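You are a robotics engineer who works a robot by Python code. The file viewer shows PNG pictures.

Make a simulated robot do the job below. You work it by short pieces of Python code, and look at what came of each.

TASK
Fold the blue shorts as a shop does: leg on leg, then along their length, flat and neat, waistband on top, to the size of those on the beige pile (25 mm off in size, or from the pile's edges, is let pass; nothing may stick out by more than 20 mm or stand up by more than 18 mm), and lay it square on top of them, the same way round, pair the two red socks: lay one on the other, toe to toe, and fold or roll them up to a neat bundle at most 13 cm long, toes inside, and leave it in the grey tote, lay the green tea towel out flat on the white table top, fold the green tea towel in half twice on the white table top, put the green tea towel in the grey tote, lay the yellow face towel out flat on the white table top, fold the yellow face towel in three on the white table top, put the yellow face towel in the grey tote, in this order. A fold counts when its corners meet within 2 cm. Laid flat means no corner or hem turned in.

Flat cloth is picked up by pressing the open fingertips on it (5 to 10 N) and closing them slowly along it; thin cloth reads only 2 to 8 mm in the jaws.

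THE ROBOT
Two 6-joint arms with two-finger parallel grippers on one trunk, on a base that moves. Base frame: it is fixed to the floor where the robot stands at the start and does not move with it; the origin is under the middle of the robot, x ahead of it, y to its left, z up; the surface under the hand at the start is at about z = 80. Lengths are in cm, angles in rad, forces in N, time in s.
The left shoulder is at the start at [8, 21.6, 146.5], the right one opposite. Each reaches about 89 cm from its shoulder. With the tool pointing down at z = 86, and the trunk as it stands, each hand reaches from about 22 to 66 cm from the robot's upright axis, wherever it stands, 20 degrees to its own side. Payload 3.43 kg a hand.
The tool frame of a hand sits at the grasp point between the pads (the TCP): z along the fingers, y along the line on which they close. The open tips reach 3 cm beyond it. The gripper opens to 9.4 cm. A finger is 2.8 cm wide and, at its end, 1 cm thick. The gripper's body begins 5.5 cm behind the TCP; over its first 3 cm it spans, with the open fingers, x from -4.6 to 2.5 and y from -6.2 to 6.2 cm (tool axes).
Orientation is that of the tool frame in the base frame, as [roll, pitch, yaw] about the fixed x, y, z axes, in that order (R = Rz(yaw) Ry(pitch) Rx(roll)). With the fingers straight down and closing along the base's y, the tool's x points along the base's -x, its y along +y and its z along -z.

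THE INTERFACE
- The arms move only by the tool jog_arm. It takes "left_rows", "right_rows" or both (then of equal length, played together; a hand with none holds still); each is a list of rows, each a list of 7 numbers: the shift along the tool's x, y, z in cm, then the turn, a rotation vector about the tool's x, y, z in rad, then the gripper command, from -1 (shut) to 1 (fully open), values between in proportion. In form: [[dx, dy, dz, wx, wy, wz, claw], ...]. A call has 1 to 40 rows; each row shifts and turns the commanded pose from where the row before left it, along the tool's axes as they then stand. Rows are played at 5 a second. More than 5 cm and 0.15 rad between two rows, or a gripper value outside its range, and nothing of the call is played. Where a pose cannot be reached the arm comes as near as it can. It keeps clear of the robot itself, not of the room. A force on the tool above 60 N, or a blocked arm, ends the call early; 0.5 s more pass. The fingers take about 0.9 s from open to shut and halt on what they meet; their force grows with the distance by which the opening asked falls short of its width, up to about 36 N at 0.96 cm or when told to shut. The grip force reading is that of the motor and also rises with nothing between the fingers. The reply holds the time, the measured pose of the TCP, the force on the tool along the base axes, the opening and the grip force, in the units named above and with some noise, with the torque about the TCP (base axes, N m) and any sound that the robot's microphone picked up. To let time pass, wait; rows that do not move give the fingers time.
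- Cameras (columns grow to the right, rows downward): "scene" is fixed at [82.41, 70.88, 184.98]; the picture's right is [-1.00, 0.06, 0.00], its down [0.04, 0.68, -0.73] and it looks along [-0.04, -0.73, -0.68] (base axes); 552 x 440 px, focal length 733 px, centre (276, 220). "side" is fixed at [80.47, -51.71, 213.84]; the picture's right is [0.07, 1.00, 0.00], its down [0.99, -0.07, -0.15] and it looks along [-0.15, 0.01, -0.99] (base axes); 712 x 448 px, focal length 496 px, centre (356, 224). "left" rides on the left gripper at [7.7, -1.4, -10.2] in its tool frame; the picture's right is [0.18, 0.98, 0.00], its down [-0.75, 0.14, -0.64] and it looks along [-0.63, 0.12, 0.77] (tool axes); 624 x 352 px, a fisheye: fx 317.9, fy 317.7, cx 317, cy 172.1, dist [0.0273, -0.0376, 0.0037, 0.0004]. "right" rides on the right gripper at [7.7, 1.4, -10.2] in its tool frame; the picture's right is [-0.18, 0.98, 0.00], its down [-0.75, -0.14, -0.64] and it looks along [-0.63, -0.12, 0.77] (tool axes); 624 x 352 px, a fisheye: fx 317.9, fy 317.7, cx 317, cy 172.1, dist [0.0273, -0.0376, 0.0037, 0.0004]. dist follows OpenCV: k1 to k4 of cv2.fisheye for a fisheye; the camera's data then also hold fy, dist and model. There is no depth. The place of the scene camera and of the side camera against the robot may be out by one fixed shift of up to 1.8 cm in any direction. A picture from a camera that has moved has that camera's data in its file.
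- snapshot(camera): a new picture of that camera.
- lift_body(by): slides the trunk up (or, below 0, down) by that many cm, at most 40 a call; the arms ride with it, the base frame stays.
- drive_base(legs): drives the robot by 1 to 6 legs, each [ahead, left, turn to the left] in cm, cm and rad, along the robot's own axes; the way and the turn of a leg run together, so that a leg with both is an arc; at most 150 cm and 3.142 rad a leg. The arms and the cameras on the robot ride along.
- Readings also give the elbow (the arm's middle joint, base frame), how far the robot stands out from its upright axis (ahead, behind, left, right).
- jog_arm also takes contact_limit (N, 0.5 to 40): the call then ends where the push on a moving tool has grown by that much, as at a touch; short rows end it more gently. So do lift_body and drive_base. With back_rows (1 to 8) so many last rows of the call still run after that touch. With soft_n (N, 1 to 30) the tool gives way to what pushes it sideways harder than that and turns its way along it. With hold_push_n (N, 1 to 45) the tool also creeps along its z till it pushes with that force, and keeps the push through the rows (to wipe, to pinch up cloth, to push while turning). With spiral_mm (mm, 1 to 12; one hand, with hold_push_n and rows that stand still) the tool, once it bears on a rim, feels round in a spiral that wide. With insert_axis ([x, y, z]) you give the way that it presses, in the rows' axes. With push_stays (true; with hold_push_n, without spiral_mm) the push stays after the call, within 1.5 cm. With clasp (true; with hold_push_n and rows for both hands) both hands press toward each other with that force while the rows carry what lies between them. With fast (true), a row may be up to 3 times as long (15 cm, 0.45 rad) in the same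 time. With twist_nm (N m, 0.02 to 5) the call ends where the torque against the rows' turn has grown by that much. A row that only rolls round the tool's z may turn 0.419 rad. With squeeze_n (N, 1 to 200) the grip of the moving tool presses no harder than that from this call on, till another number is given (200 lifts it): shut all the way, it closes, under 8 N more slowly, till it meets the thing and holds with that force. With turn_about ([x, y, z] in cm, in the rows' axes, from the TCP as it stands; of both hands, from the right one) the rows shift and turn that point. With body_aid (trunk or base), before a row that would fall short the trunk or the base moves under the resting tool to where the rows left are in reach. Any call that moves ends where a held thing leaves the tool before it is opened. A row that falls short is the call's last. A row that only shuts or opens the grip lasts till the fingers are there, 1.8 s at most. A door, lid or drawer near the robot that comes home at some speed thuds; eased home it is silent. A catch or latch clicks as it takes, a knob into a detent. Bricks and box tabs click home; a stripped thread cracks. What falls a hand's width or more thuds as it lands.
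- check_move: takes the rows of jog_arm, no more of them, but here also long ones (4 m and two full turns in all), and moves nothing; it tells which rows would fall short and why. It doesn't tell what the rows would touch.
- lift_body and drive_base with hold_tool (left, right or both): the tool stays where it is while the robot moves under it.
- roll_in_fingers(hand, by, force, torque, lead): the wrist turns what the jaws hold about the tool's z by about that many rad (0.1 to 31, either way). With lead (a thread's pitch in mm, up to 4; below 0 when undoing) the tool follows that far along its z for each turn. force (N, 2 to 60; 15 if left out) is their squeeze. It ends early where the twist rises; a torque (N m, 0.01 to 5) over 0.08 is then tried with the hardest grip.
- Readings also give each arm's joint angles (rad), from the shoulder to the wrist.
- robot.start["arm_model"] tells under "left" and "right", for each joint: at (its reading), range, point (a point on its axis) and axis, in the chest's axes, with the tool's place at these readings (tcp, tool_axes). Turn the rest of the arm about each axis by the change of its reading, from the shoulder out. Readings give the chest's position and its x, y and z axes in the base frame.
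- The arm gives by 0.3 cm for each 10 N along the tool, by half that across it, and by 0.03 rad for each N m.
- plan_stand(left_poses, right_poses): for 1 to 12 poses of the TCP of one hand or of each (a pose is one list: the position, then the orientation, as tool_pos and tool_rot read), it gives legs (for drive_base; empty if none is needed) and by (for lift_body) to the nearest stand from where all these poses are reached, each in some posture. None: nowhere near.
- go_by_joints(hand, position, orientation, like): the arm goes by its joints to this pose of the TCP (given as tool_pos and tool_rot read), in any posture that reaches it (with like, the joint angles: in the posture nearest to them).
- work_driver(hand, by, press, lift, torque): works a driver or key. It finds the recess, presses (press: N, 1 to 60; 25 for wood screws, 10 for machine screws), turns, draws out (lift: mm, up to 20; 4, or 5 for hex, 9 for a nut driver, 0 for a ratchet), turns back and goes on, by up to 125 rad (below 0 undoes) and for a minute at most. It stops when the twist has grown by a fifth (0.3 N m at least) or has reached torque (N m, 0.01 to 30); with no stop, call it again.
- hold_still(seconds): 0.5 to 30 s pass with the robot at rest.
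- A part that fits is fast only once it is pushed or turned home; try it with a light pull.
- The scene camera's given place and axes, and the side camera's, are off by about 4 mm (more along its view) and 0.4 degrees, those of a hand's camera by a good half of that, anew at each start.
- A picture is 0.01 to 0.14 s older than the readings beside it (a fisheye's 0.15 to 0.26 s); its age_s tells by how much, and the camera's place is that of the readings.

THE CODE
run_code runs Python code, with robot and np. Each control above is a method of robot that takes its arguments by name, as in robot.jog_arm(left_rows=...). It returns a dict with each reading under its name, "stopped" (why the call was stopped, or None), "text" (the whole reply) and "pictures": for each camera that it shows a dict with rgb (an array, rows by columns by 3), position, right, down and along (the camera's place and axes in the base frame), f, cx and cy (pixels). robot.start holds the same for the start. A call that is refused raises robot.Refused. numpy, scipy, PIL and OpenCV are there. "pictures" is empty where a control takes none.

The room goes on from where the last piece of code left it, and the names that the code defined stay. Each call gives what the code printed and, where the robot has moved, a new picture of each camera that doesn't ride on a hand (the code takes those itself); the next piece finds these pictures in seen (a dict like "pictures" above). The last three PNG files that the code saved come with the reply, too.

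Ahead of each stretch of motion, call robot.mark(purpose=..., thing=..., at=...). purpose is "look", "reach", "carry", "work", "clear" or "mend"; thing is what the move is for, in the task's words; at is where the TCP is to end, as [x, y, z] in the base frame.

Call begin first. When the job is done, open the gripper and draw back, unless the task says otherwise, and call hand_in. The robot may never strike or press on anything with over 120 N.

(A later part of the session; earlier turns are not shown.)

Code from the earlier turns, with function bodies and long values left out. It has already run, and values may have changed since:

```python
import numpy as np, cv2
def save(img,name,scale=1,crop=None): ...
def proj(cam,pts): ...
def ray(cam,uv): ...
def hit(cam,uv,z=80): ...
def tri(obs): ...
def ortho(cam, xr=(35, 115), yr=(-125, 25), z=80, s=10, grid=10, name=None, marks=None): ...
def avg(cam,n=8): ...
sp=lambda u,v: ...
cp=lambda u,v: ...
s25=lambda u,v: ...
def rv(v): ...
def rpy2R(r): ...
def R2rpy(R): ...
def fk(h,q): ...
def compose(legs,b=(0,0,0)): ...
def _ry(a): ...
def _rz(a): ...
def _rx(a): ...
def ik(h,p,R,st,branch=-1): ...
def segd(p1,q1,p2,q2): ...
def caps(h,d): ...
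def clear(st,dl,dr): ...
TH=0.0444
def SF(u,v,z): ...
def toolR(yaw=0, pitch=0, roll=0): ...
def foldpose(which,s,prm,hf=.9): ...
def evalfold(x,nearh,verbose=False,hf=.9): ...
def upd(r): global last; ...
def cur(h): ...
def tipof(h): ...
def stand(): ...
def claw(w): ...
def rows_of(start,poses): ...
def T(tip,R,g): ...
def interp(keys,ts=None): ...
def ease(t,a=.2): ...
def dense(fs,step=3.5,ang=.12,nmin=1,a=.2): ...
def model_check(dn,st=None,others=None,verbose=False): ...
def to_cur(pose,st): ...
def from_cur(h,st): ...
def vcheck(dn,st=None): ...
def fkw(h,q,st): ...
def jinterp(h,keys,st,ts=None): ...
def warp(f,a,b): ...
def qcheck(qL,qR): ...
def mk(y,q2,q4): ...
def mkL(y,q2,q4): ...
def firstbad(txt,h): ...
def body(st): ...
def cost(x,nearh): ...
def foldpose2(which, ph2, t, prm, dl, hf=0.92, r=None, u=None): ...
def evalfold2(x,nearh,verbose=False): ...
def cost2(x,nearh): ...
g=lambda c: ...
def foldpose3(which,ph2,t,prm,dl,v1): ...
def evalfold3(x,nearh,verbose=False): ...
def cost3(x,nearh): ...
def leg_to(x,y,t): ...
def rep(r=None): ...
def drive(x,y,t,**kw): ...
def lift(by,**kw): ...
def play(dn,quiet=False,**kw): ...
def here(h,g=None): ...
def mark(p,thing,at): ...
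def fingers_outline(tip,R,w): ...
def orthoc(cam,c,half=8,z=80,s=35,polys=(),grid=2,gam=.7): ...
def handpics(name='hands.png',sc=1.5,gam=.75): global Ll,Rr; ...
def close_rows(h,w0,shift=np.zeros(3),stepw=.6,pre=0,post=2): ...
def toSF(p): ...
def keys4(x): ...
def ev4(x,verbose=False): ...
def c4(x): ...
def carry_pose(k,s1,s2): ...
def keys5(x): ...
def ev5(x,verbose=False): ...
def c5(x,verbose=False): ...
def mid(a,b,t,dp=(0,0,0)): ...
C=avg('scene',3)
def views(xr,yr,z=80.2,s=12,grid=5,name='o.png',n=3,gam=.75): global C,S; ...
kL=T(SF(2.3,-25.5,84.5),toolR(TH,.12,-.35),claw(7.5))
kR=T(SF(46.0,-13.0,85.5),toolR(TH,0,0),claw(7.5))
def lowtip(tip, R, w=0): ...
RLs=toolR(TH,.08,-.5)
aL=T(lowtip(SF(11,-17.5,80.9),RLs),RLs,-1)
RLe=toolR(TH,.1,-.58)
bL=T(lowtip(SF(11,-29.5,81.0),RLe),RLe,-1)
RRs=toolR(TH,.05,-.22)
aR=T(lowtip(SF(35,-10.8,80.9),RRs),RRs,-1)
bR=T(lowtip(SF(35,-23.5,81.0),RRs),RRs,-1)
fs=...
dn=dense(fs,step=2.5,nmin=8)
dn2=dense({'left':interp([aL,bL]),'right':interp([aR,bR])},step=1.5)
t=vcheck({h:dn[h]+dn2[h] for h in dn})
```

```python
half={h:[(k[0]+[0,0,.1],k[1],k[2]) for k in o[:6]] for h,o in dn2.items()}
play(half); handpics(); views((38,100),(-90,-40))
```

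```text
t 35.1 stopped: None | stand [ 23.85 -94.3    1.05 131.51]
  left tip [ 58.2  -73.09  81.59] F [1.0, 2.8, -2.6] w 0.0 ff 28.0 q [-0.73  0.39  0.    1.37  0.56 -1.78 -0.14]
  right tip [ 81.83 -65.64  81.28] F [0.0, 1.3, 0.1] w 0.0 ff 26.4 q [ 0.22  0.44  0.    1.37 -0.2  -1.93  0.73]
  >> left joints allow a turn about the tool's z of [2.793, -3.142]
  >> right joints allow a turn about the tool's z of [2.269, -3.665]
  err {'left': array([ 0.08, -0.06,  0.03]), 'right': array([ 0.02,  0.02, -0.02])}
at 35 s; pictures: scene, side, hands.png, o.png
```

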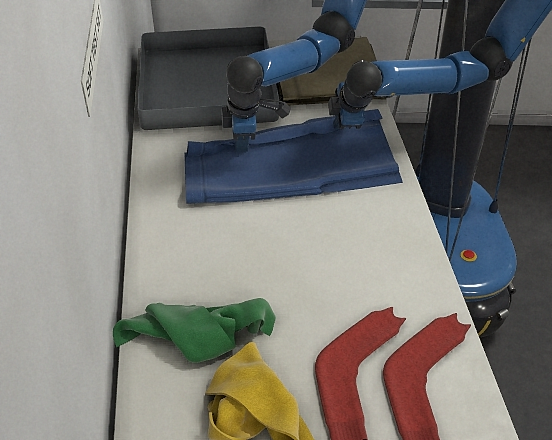

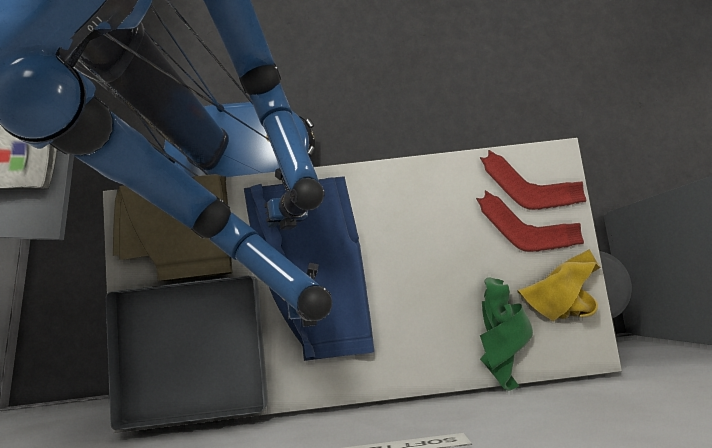

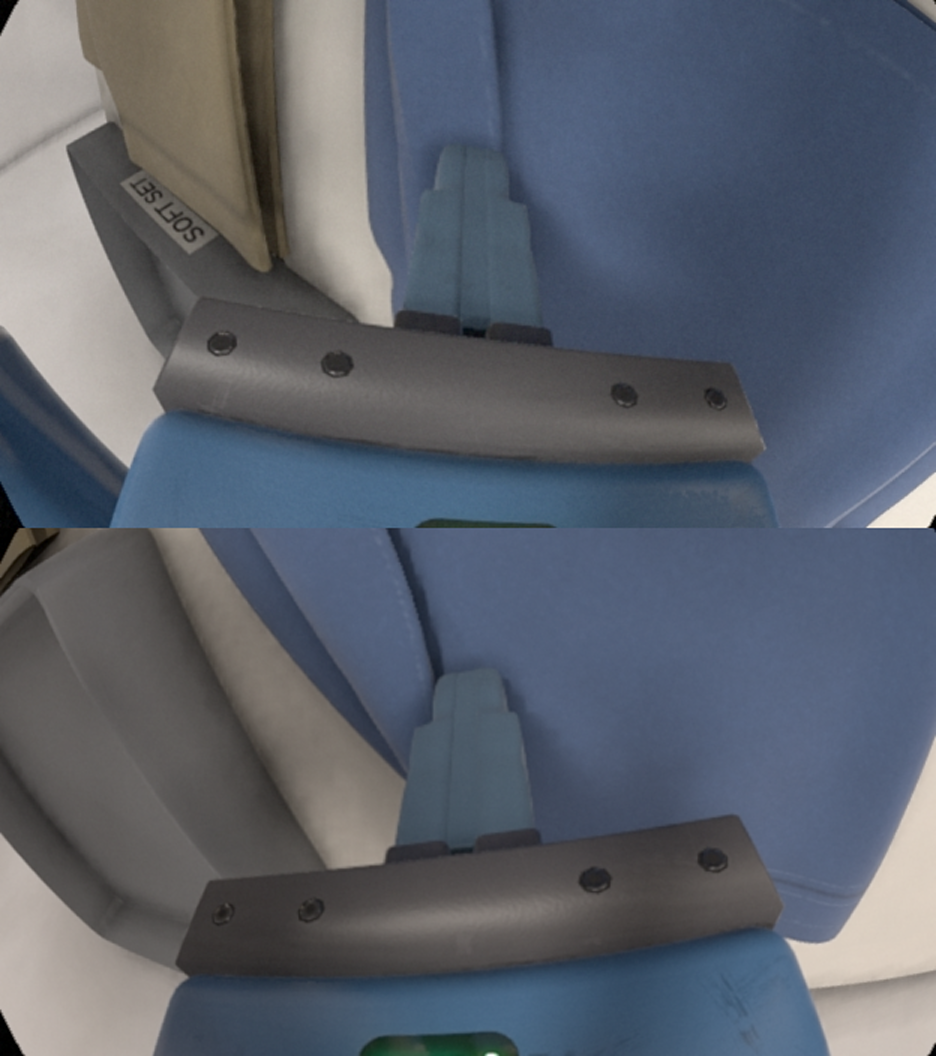

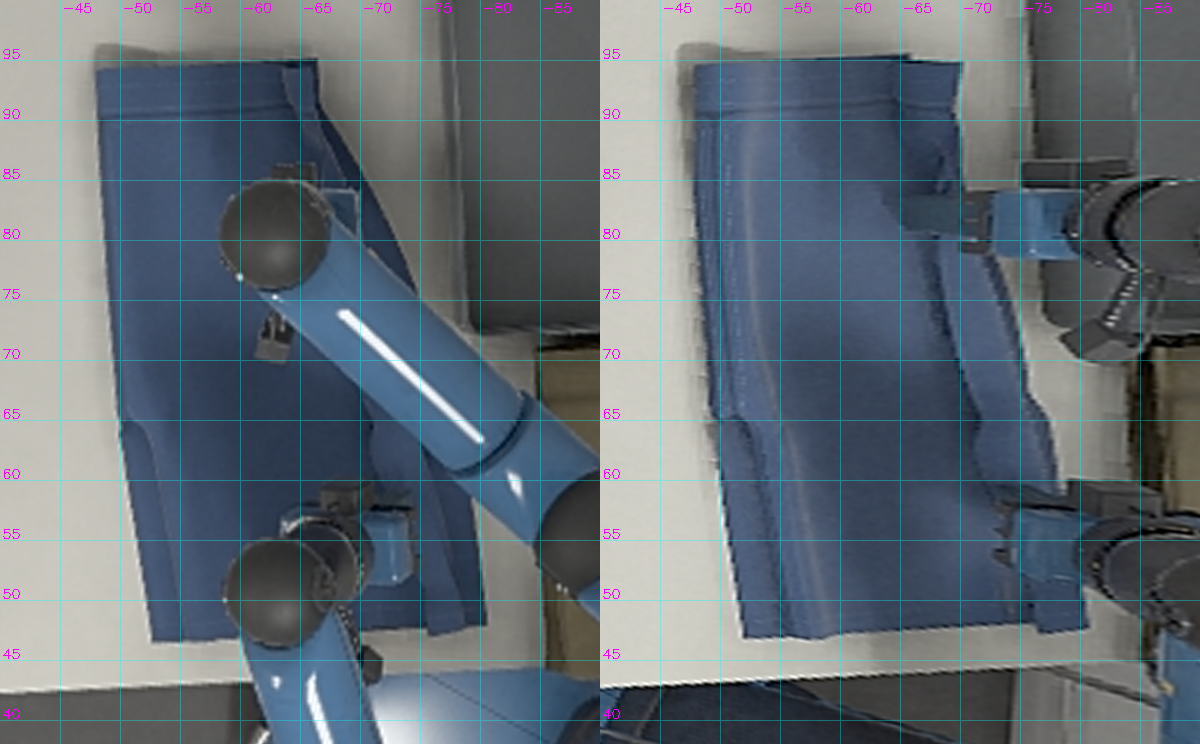

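```python
bL=T(lowtip(SF(11,-30.0,81.0),RLe),RLe,-1); bR=T(lowtip(SF(35,-23.8,81.0),RRs),RRs,-1)
dn=dense({'left':interp([here('left'),bL]),'right':interp([here('right'),bR])},step=1.4); print(model_check(dn))
play(dn); handpics(); views((38,100),(-90,-40))
```

```text
((np.float64(0.04), 'right', 4, array([ 0.3 ,  0.33,  0.  ,  1.53, -0.22, -1.96,  0.63]), np.float64(-14.1)), (np.float64(2.9), 'Lgb-Rfa', 5))
t 37.0 stopped: None | stand [ 23.83 -94.32   1.05 131.51]
  left tip [ 58.28 -78.82  81.57] F [2.2, 1.6, -2.3] w 0.0 ff 27.2 q [-0.83  0.34  0.    1.42  0.6  -1.73 -0.04]
  right tip [ 82.07 -71.57  81.26] F [-0.1, 0.4, -0.2] w 0.0 ff 26.3 q [ 0.31  0.32  0.    1.55 -0.22 -1.97  0.62]
  >> left joints allow a turn about the tool's z of [2.967, -1.745]
  >> right joints allow a turn about the tool's z of [2.269, -3.491]
  err {'left': array([-0.1 ,  0.02,  0.03]), 'right': array([-0.  ,  0.02,  0.02])}
at 37 s; pictures: scene, side, hands.png, o.png
```

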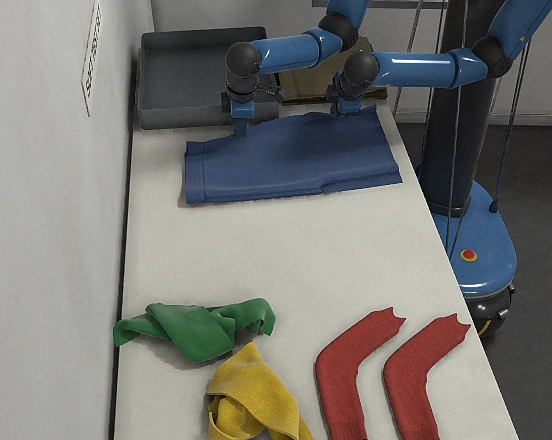

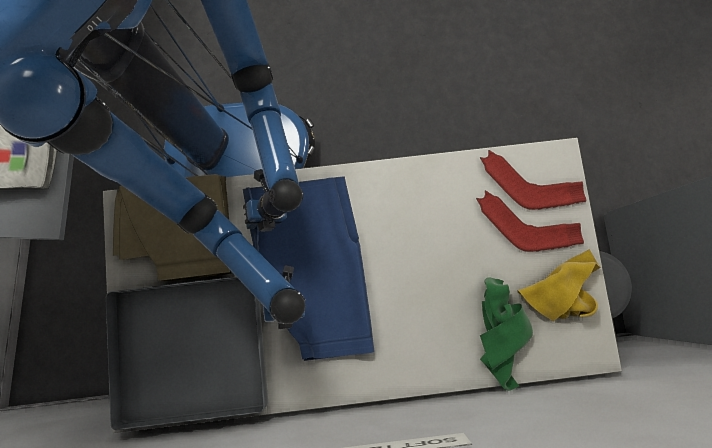

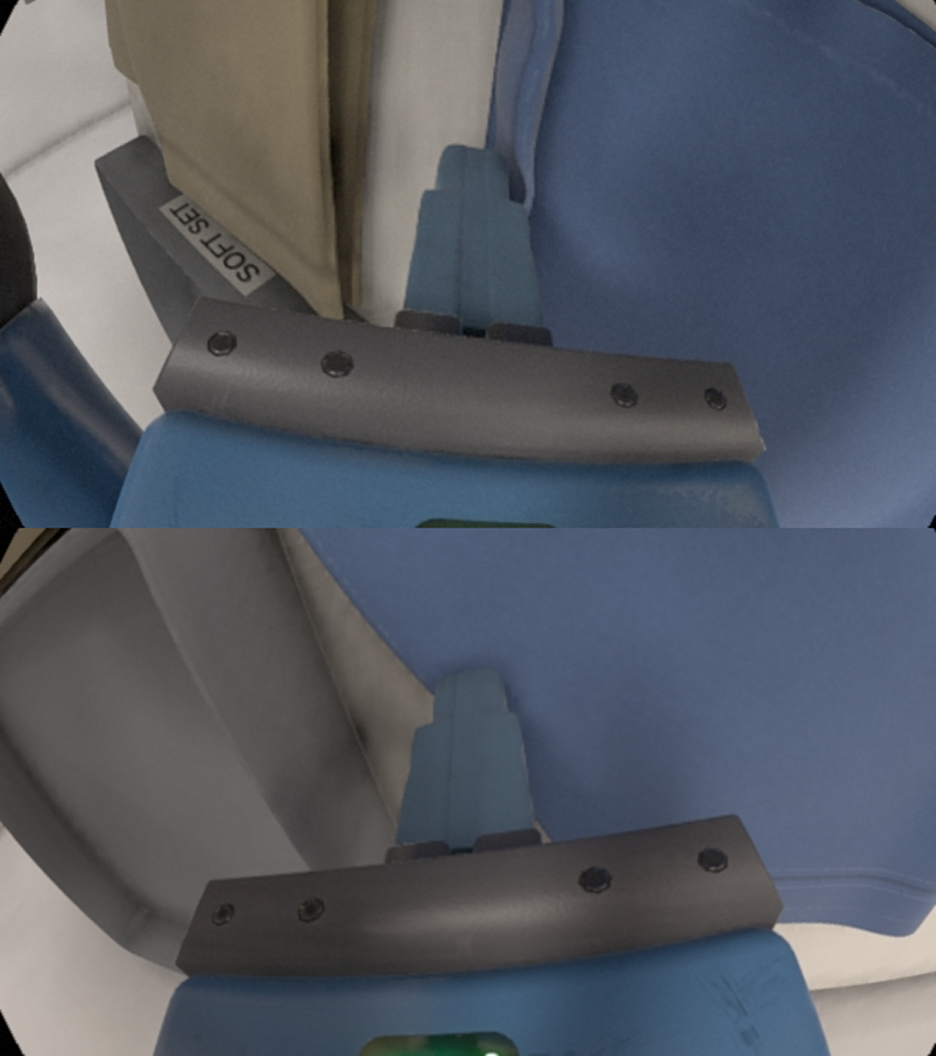

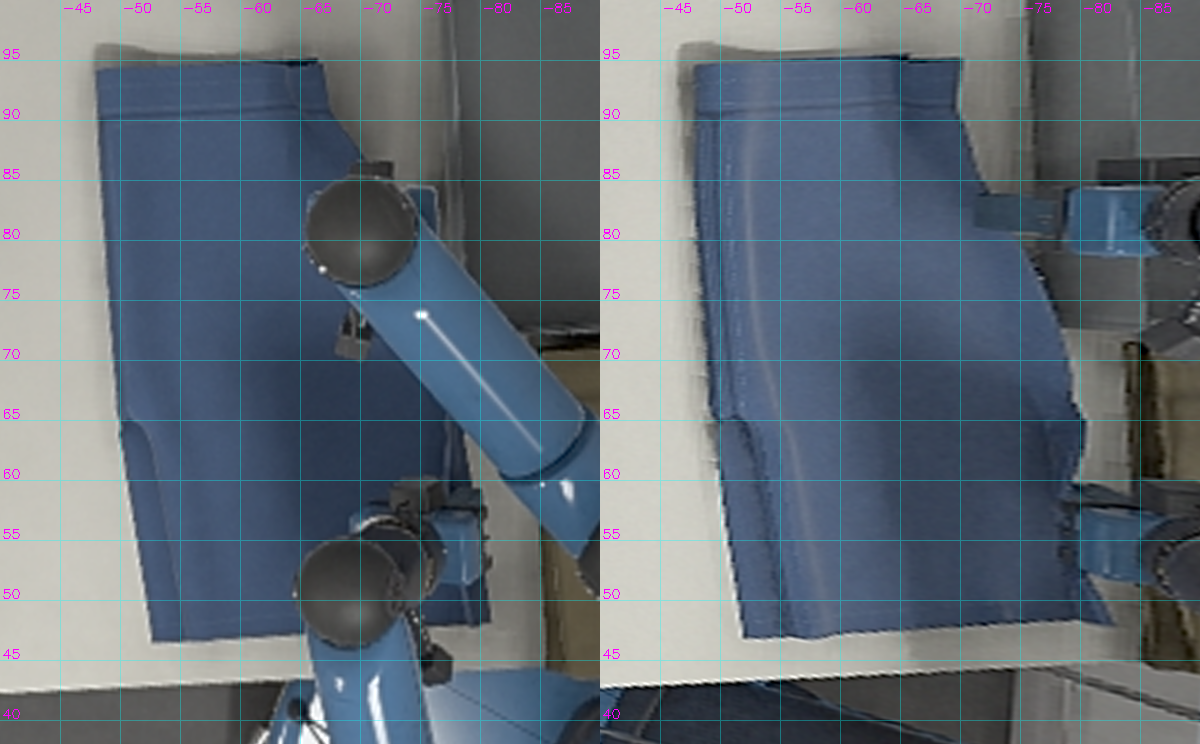

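```python
R0=toolR(TH,0,0)
kL=T(SF(9,-28,87),toolR(TH,.25,-.5),-1); kR=T(SF(46,-11.5,84),R0,-1)
fs={'left':interp([here('left'),T(SF(11,-30.5,84.5),toolR(TH,.15,-.55),-1),kL]),'right':interp([here('right'),T(SF(37,-20,85.5),toolR(TH,.05,-.08),-1),kR])}
dn=dense(fs,step=2.8); print(model_check(dn)); t=vcheck(dn); print(t)
if 'short' not in t:
    play(dn); handpics(); views((38,100),(-90,-40)); save(g(C),'c.png',5,(170,60,420,215))
```

```text
((np.float64(0.01), 'right', 1, array([ 0.32,  0.36,  0.  ,  1.58, -0.16, -2.  ,  0.63]), np.float64(-15.2)), (np.float64(0.6), 'Lgb-Rua', 3))
every row is in reach
t 39.3 stopped: None | stand [ 23.83 -94.35   1.05 131.51]
  left tip [ 56.3  -76.95  86.97] F [3.2, 1.5, -1.1] w 0.0 ff 28.2 q [-0.8   0.23  0.    1.77  0.55 -1.79  0.03]
  right tip [ 92.46 -58.82  84.06] F [-0.8, -0.3, -0.2] w 0.0 ff 26.6 q [ 0.35  0.79  0.    0.87 -0.   -1.65  0.66]
  >> left joints allow a turn about the tool's z of [2.967, -2.967]
  >> right joints allow a turn about the tool's z of [2.269, -3.665]
  err {'left': array([-0.  , -0.01, -0.04]), 'right': array([-0.09, -0.01,  0.06])}
at 39 s; pictures: scene, side, hands.png, o.png, c.png
```

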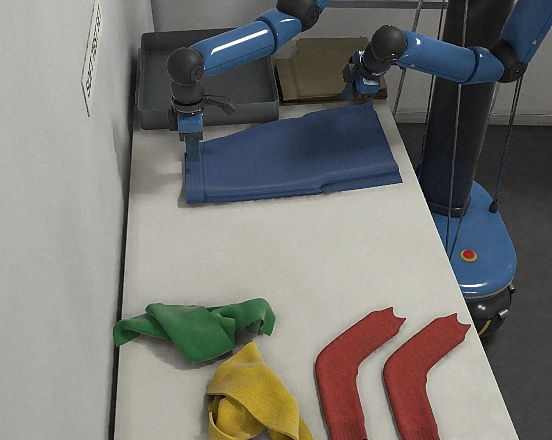

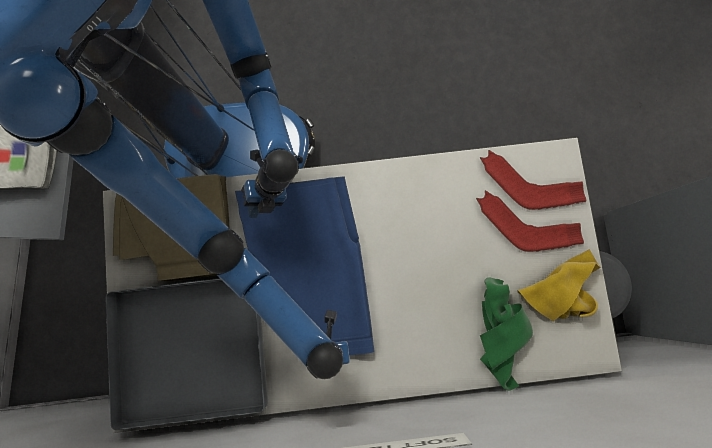

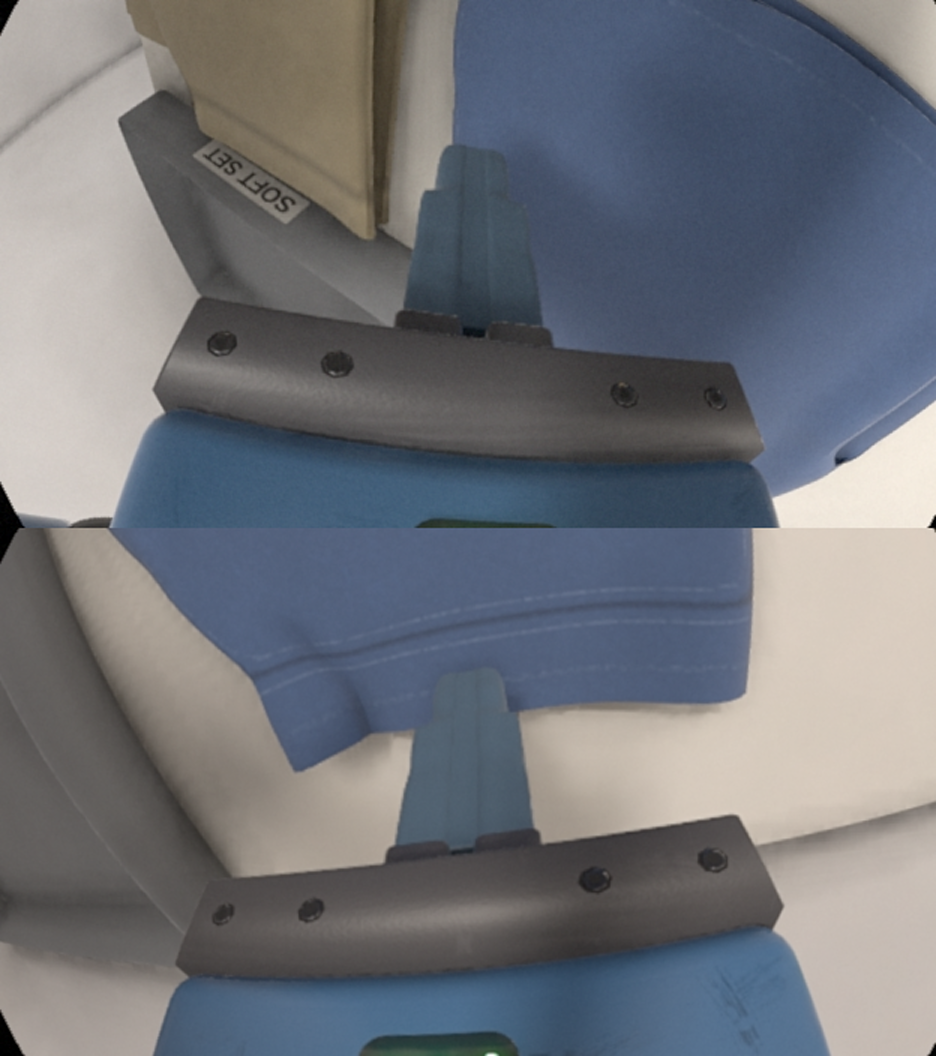

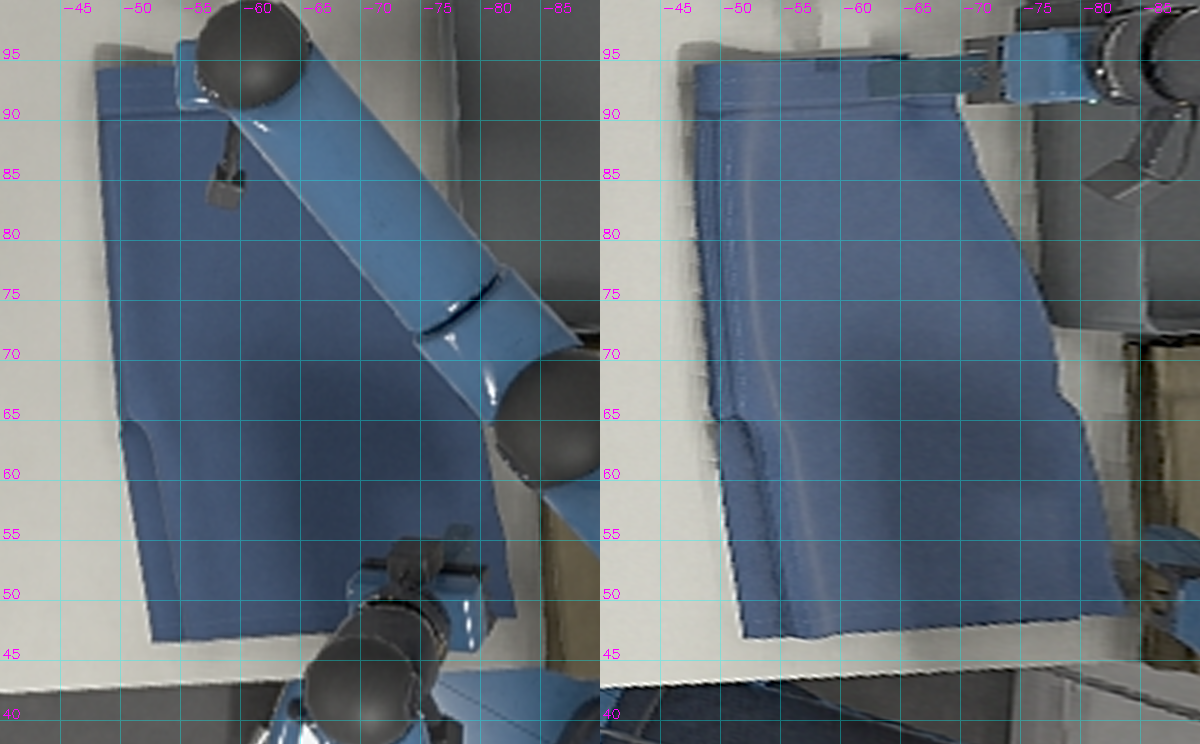

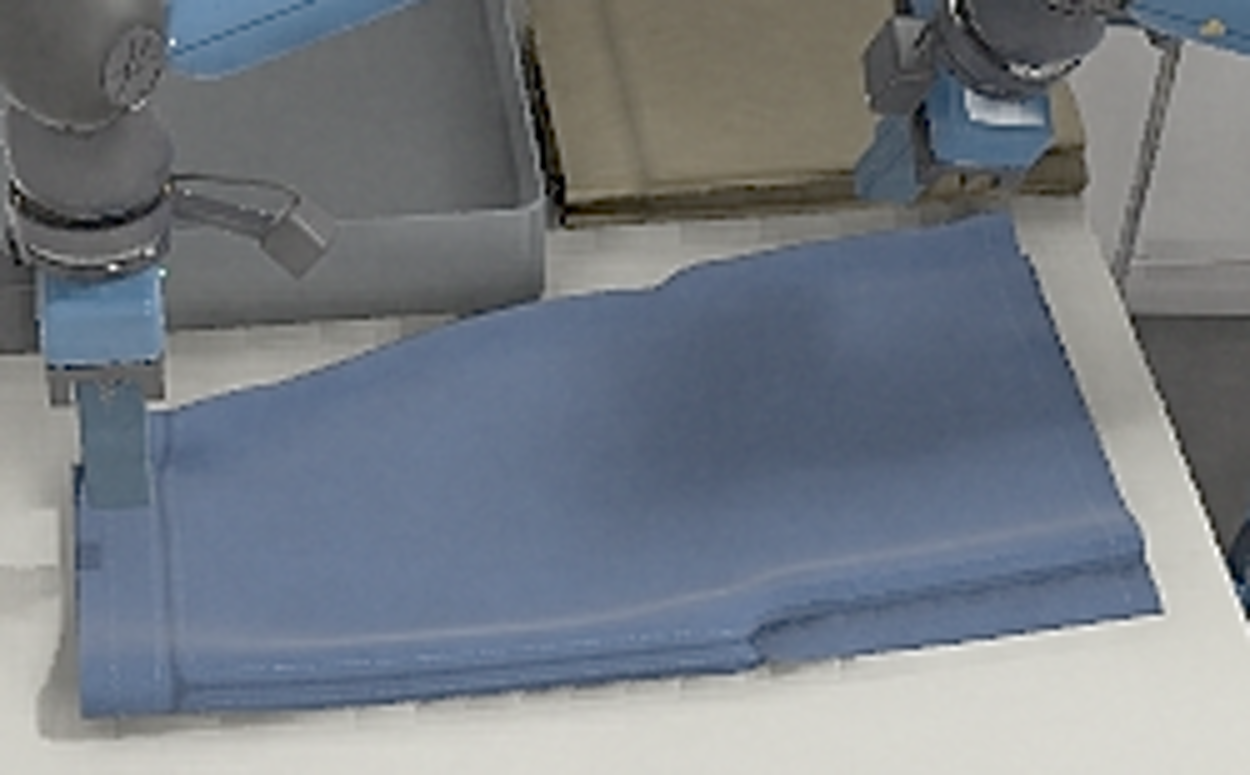

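```python
kR=[here('right'),T(SF(46.3,-13.3,81.6),R0,-1),T(SF(46.3,-16,81.2),R0,-1),T(SF(46.3,-19.0,80.95),R0,-1)]
kL=[here('left'),T(SF(8,-9.8,83),toolR(TH,0.03,0),-1)]
dn=dense({'left':interp(kL),'right':interp(kR)},step=2.2,nmin=11); print(model_check(dn))
play(dn); handpics(); views((38,100),(-90,-40))
```

```text
((np.float64(0.1), 'left', 6, array([-0.71,  0.34,  0.  ,  1.63,  0.2 , -1.91, -0.21]), np.float64(-16.1)), (np.float64(5.1), 'Lelbow-table', 0))
t 41.9 stopped: None | stand [ 23.82 -94.34   1.05 131.51]
  left tip [ 54.48 -58.76  83.09] F [0.1, -0.9, 1.3] w 0.0 ff 27.8 q [-0.68  0.39  0.    1.53  0.01 -1.89 -0.33]
  right tip [ 93.15 -66.28  80.94] F [-0.6, 0.7, 0.7] w 0.0 ff 26.5 q [ 0.46  0.63  0.    1.05  0.   -1.69  0.55]
  >> left joints allow a turn about the tool's z of [2.618, -3.316]
  >> right joints allow a turn about the tool's z of [2.443, -3.491]
  err {'left': array([0.  , 0.03, 0.09]), 'right': array([ 0.  ,  0.01, -0.01])}
at 42 s; pictures: scene, side, hands.png, o.png
```

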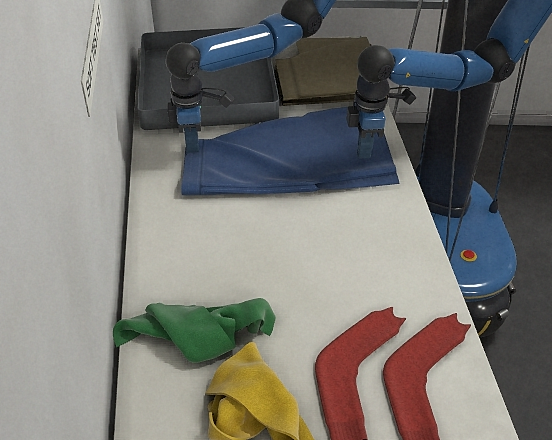

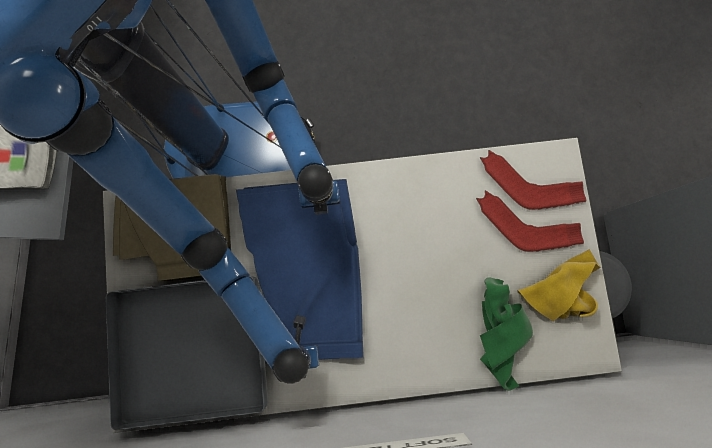

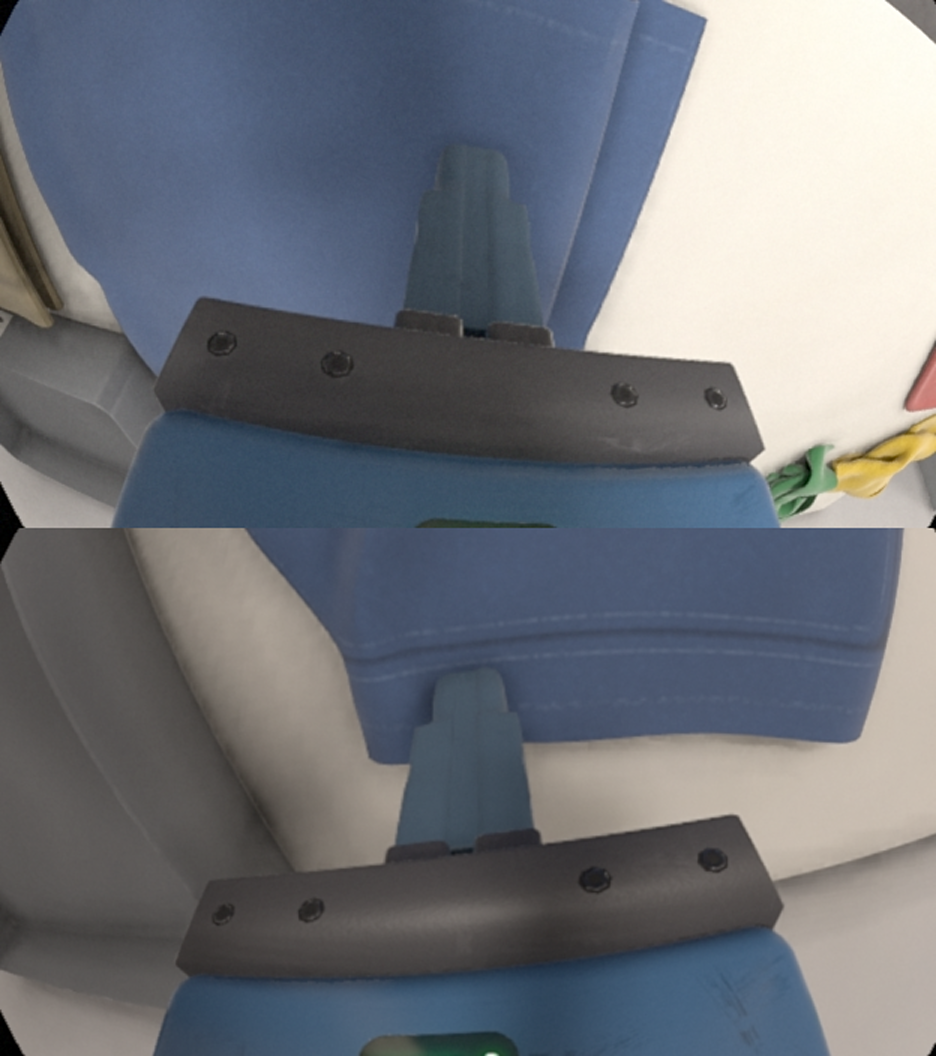

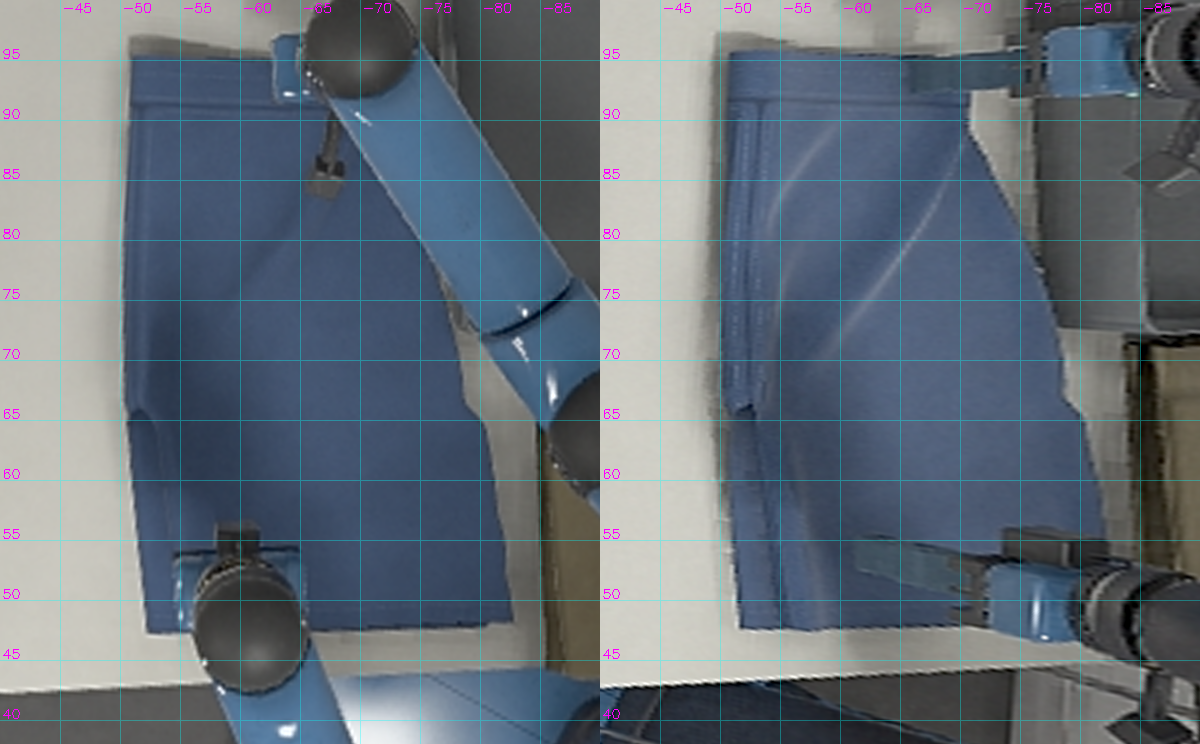

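```python
kR=[here('right'),T(SF(46.3,-18.6,83.5),R0,-1),T(SF(45,-12,85),R0,-1),T(SF(44,-6.3,83.6),toolR(TH,.03,0),-1)]
dn=dense({'right':interp(kR)},step=2.5); print(model_check(dn))
play(dn); handpics(); views((38,100),(-90,-40)); save(g(C),'c.png',5,(170,60,420,215))
```

```text
((np.float64(0.19), 'right', 9, array([ 0.25,  0.87,  0.  ,  0.69, -0.02, -1.54,  0.76]), np.float64(-1.9)), (np.float64(7.4), 'Lelbow-table', 9))
t 44.3 stopped: None | stand [ 23.84 -94.34   1.05 131.51]
  left tip [ 54.51 -58.74  83.05] F [0.0, -1.0, 1.2] w 0.0 ff 27.8 q [-0.68  0.39  0.    1.52  0.01 -1.88 -0.33]
  right tip [ 90.28 -53.76  83.58] F [-0.3, -0.6, 0.8] w 0.0 ff 25.9 q [ 0.26  0.86  0.    0.71 -0.02 -1.55  0.76]
  >> right joints allow a turn about the tool's z of [2.269, -3.665]
  err {'right': array([-0.02, -0.06, -0.02])}
at 44 s; pictures: scene, side, hands.png, o.png, c.png
```

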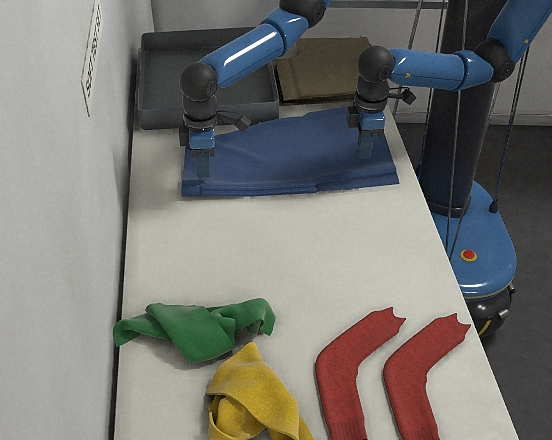

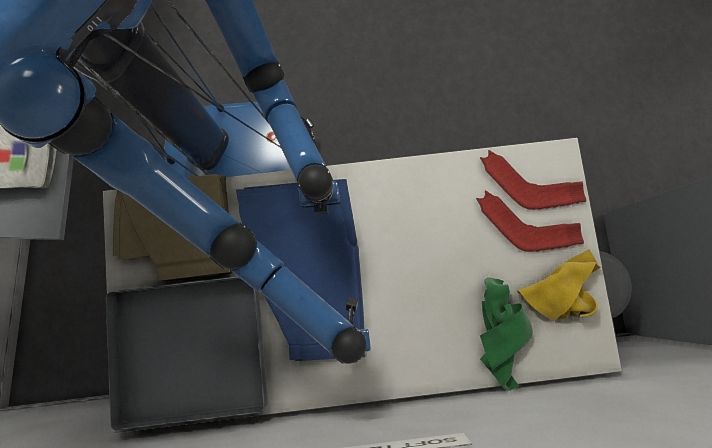

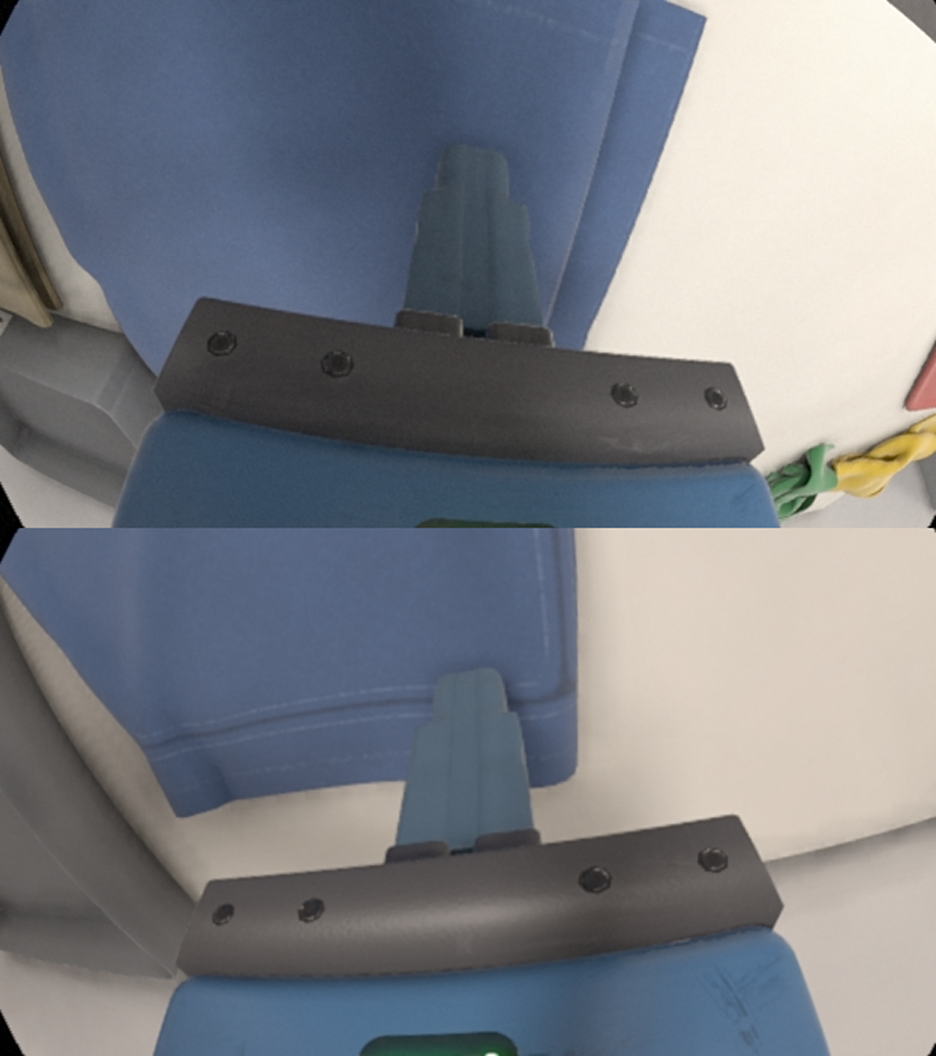

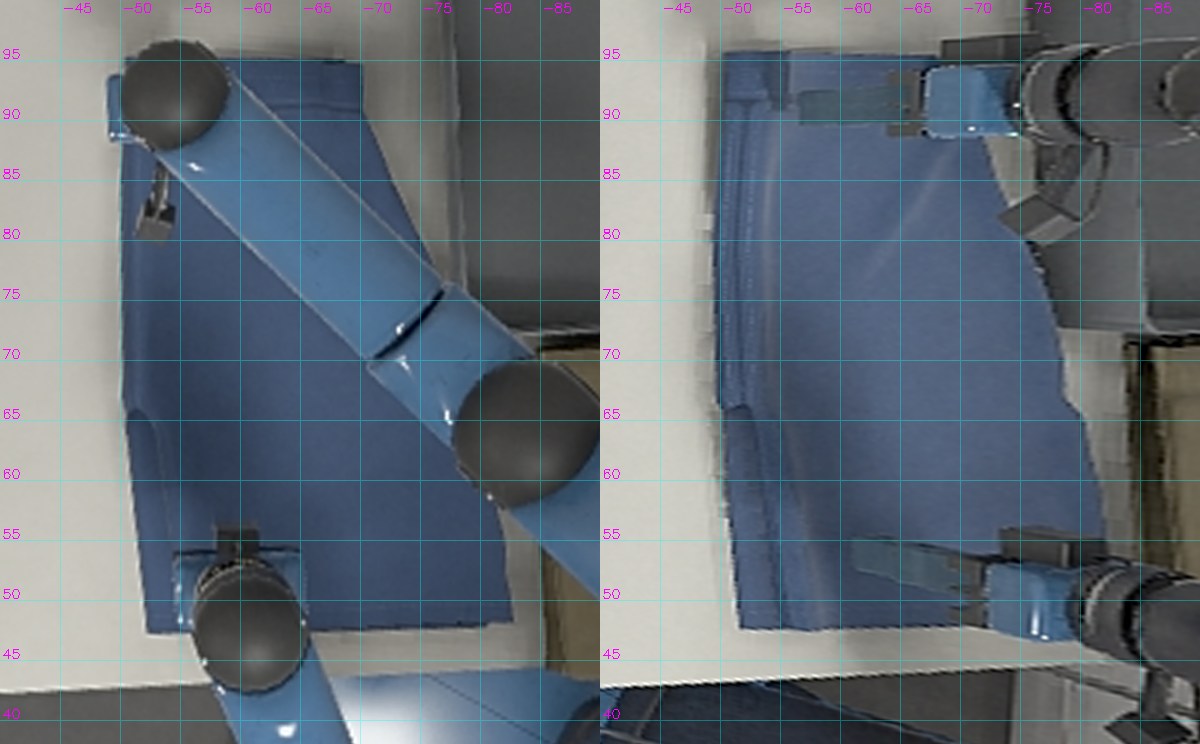

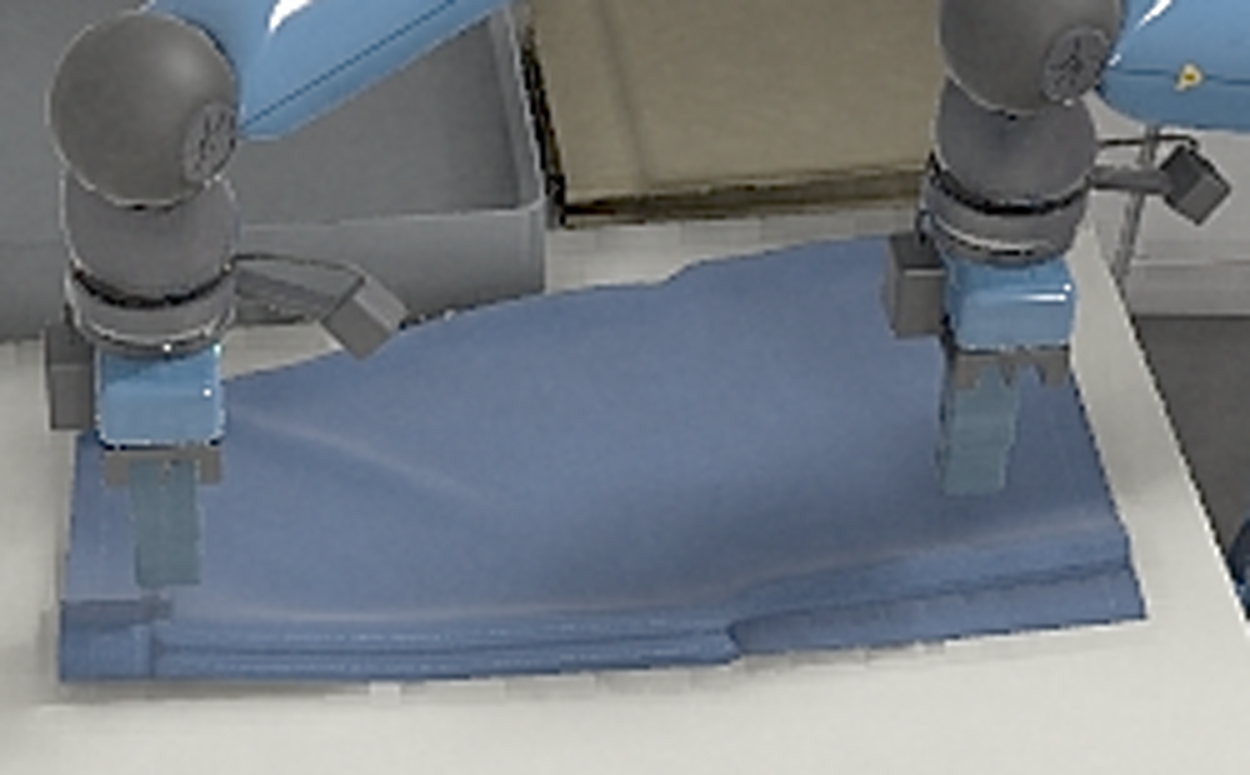

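```python
pL=tipof('left'); pR=tipof('right'); RLc=toolR(TH,0,0); RRc=toolR(TH,.02,0)
aL=T([54.5,-58.3,80.95],RLc,-1); aR=T([90.3,-53.8,81.2],RRc,-1)
dn=dense({'left':interp([here('left'),aL]),'right':interp([here('right'),aR])},step=.9)
dn['left']+=[aL]+[(aL[0]+[0,d,0],RLc,-1) for d in (.3,.7,1.0,1.2)]; dn['right']+=[aR]+[(aR[0]+[0,d,0],RRc,-1) for d in (.3,.7,1.0,1.2)]
play(dn); handpics(); views((38,100),(-90,-40))
```

```text
t 46.7 stopped: None | stand [ 23.84 -94.35   1.05 131.51]
  left tip [ 54.52 -57.1   80.97] F [0.3, -0.7, -1.8] w 0.0 ff 27.8 q [-0.65  0.41  0.    1.42 -0.   -1.83 -0.37]
  right tip [ 90.29 -52.54  81.24] F [-1.3, -0.5, 1.4] w 0.0 ff 26.7 q [ 0.25  1.    0.    0.37 -0.02 -1.35  0.77]
  >> left joints allow a turn about the tool's z of [2.618, -3.316]
  >> right joints allow a turn about the tool's z of [2.094, -3.665]
  err {'left': array([ 0.03, -0.01,  0.02]), 'right': array([-0.01,  0.06,  0.04])}
at 47 s; pictures: scene, side, hands.png, o.png
```

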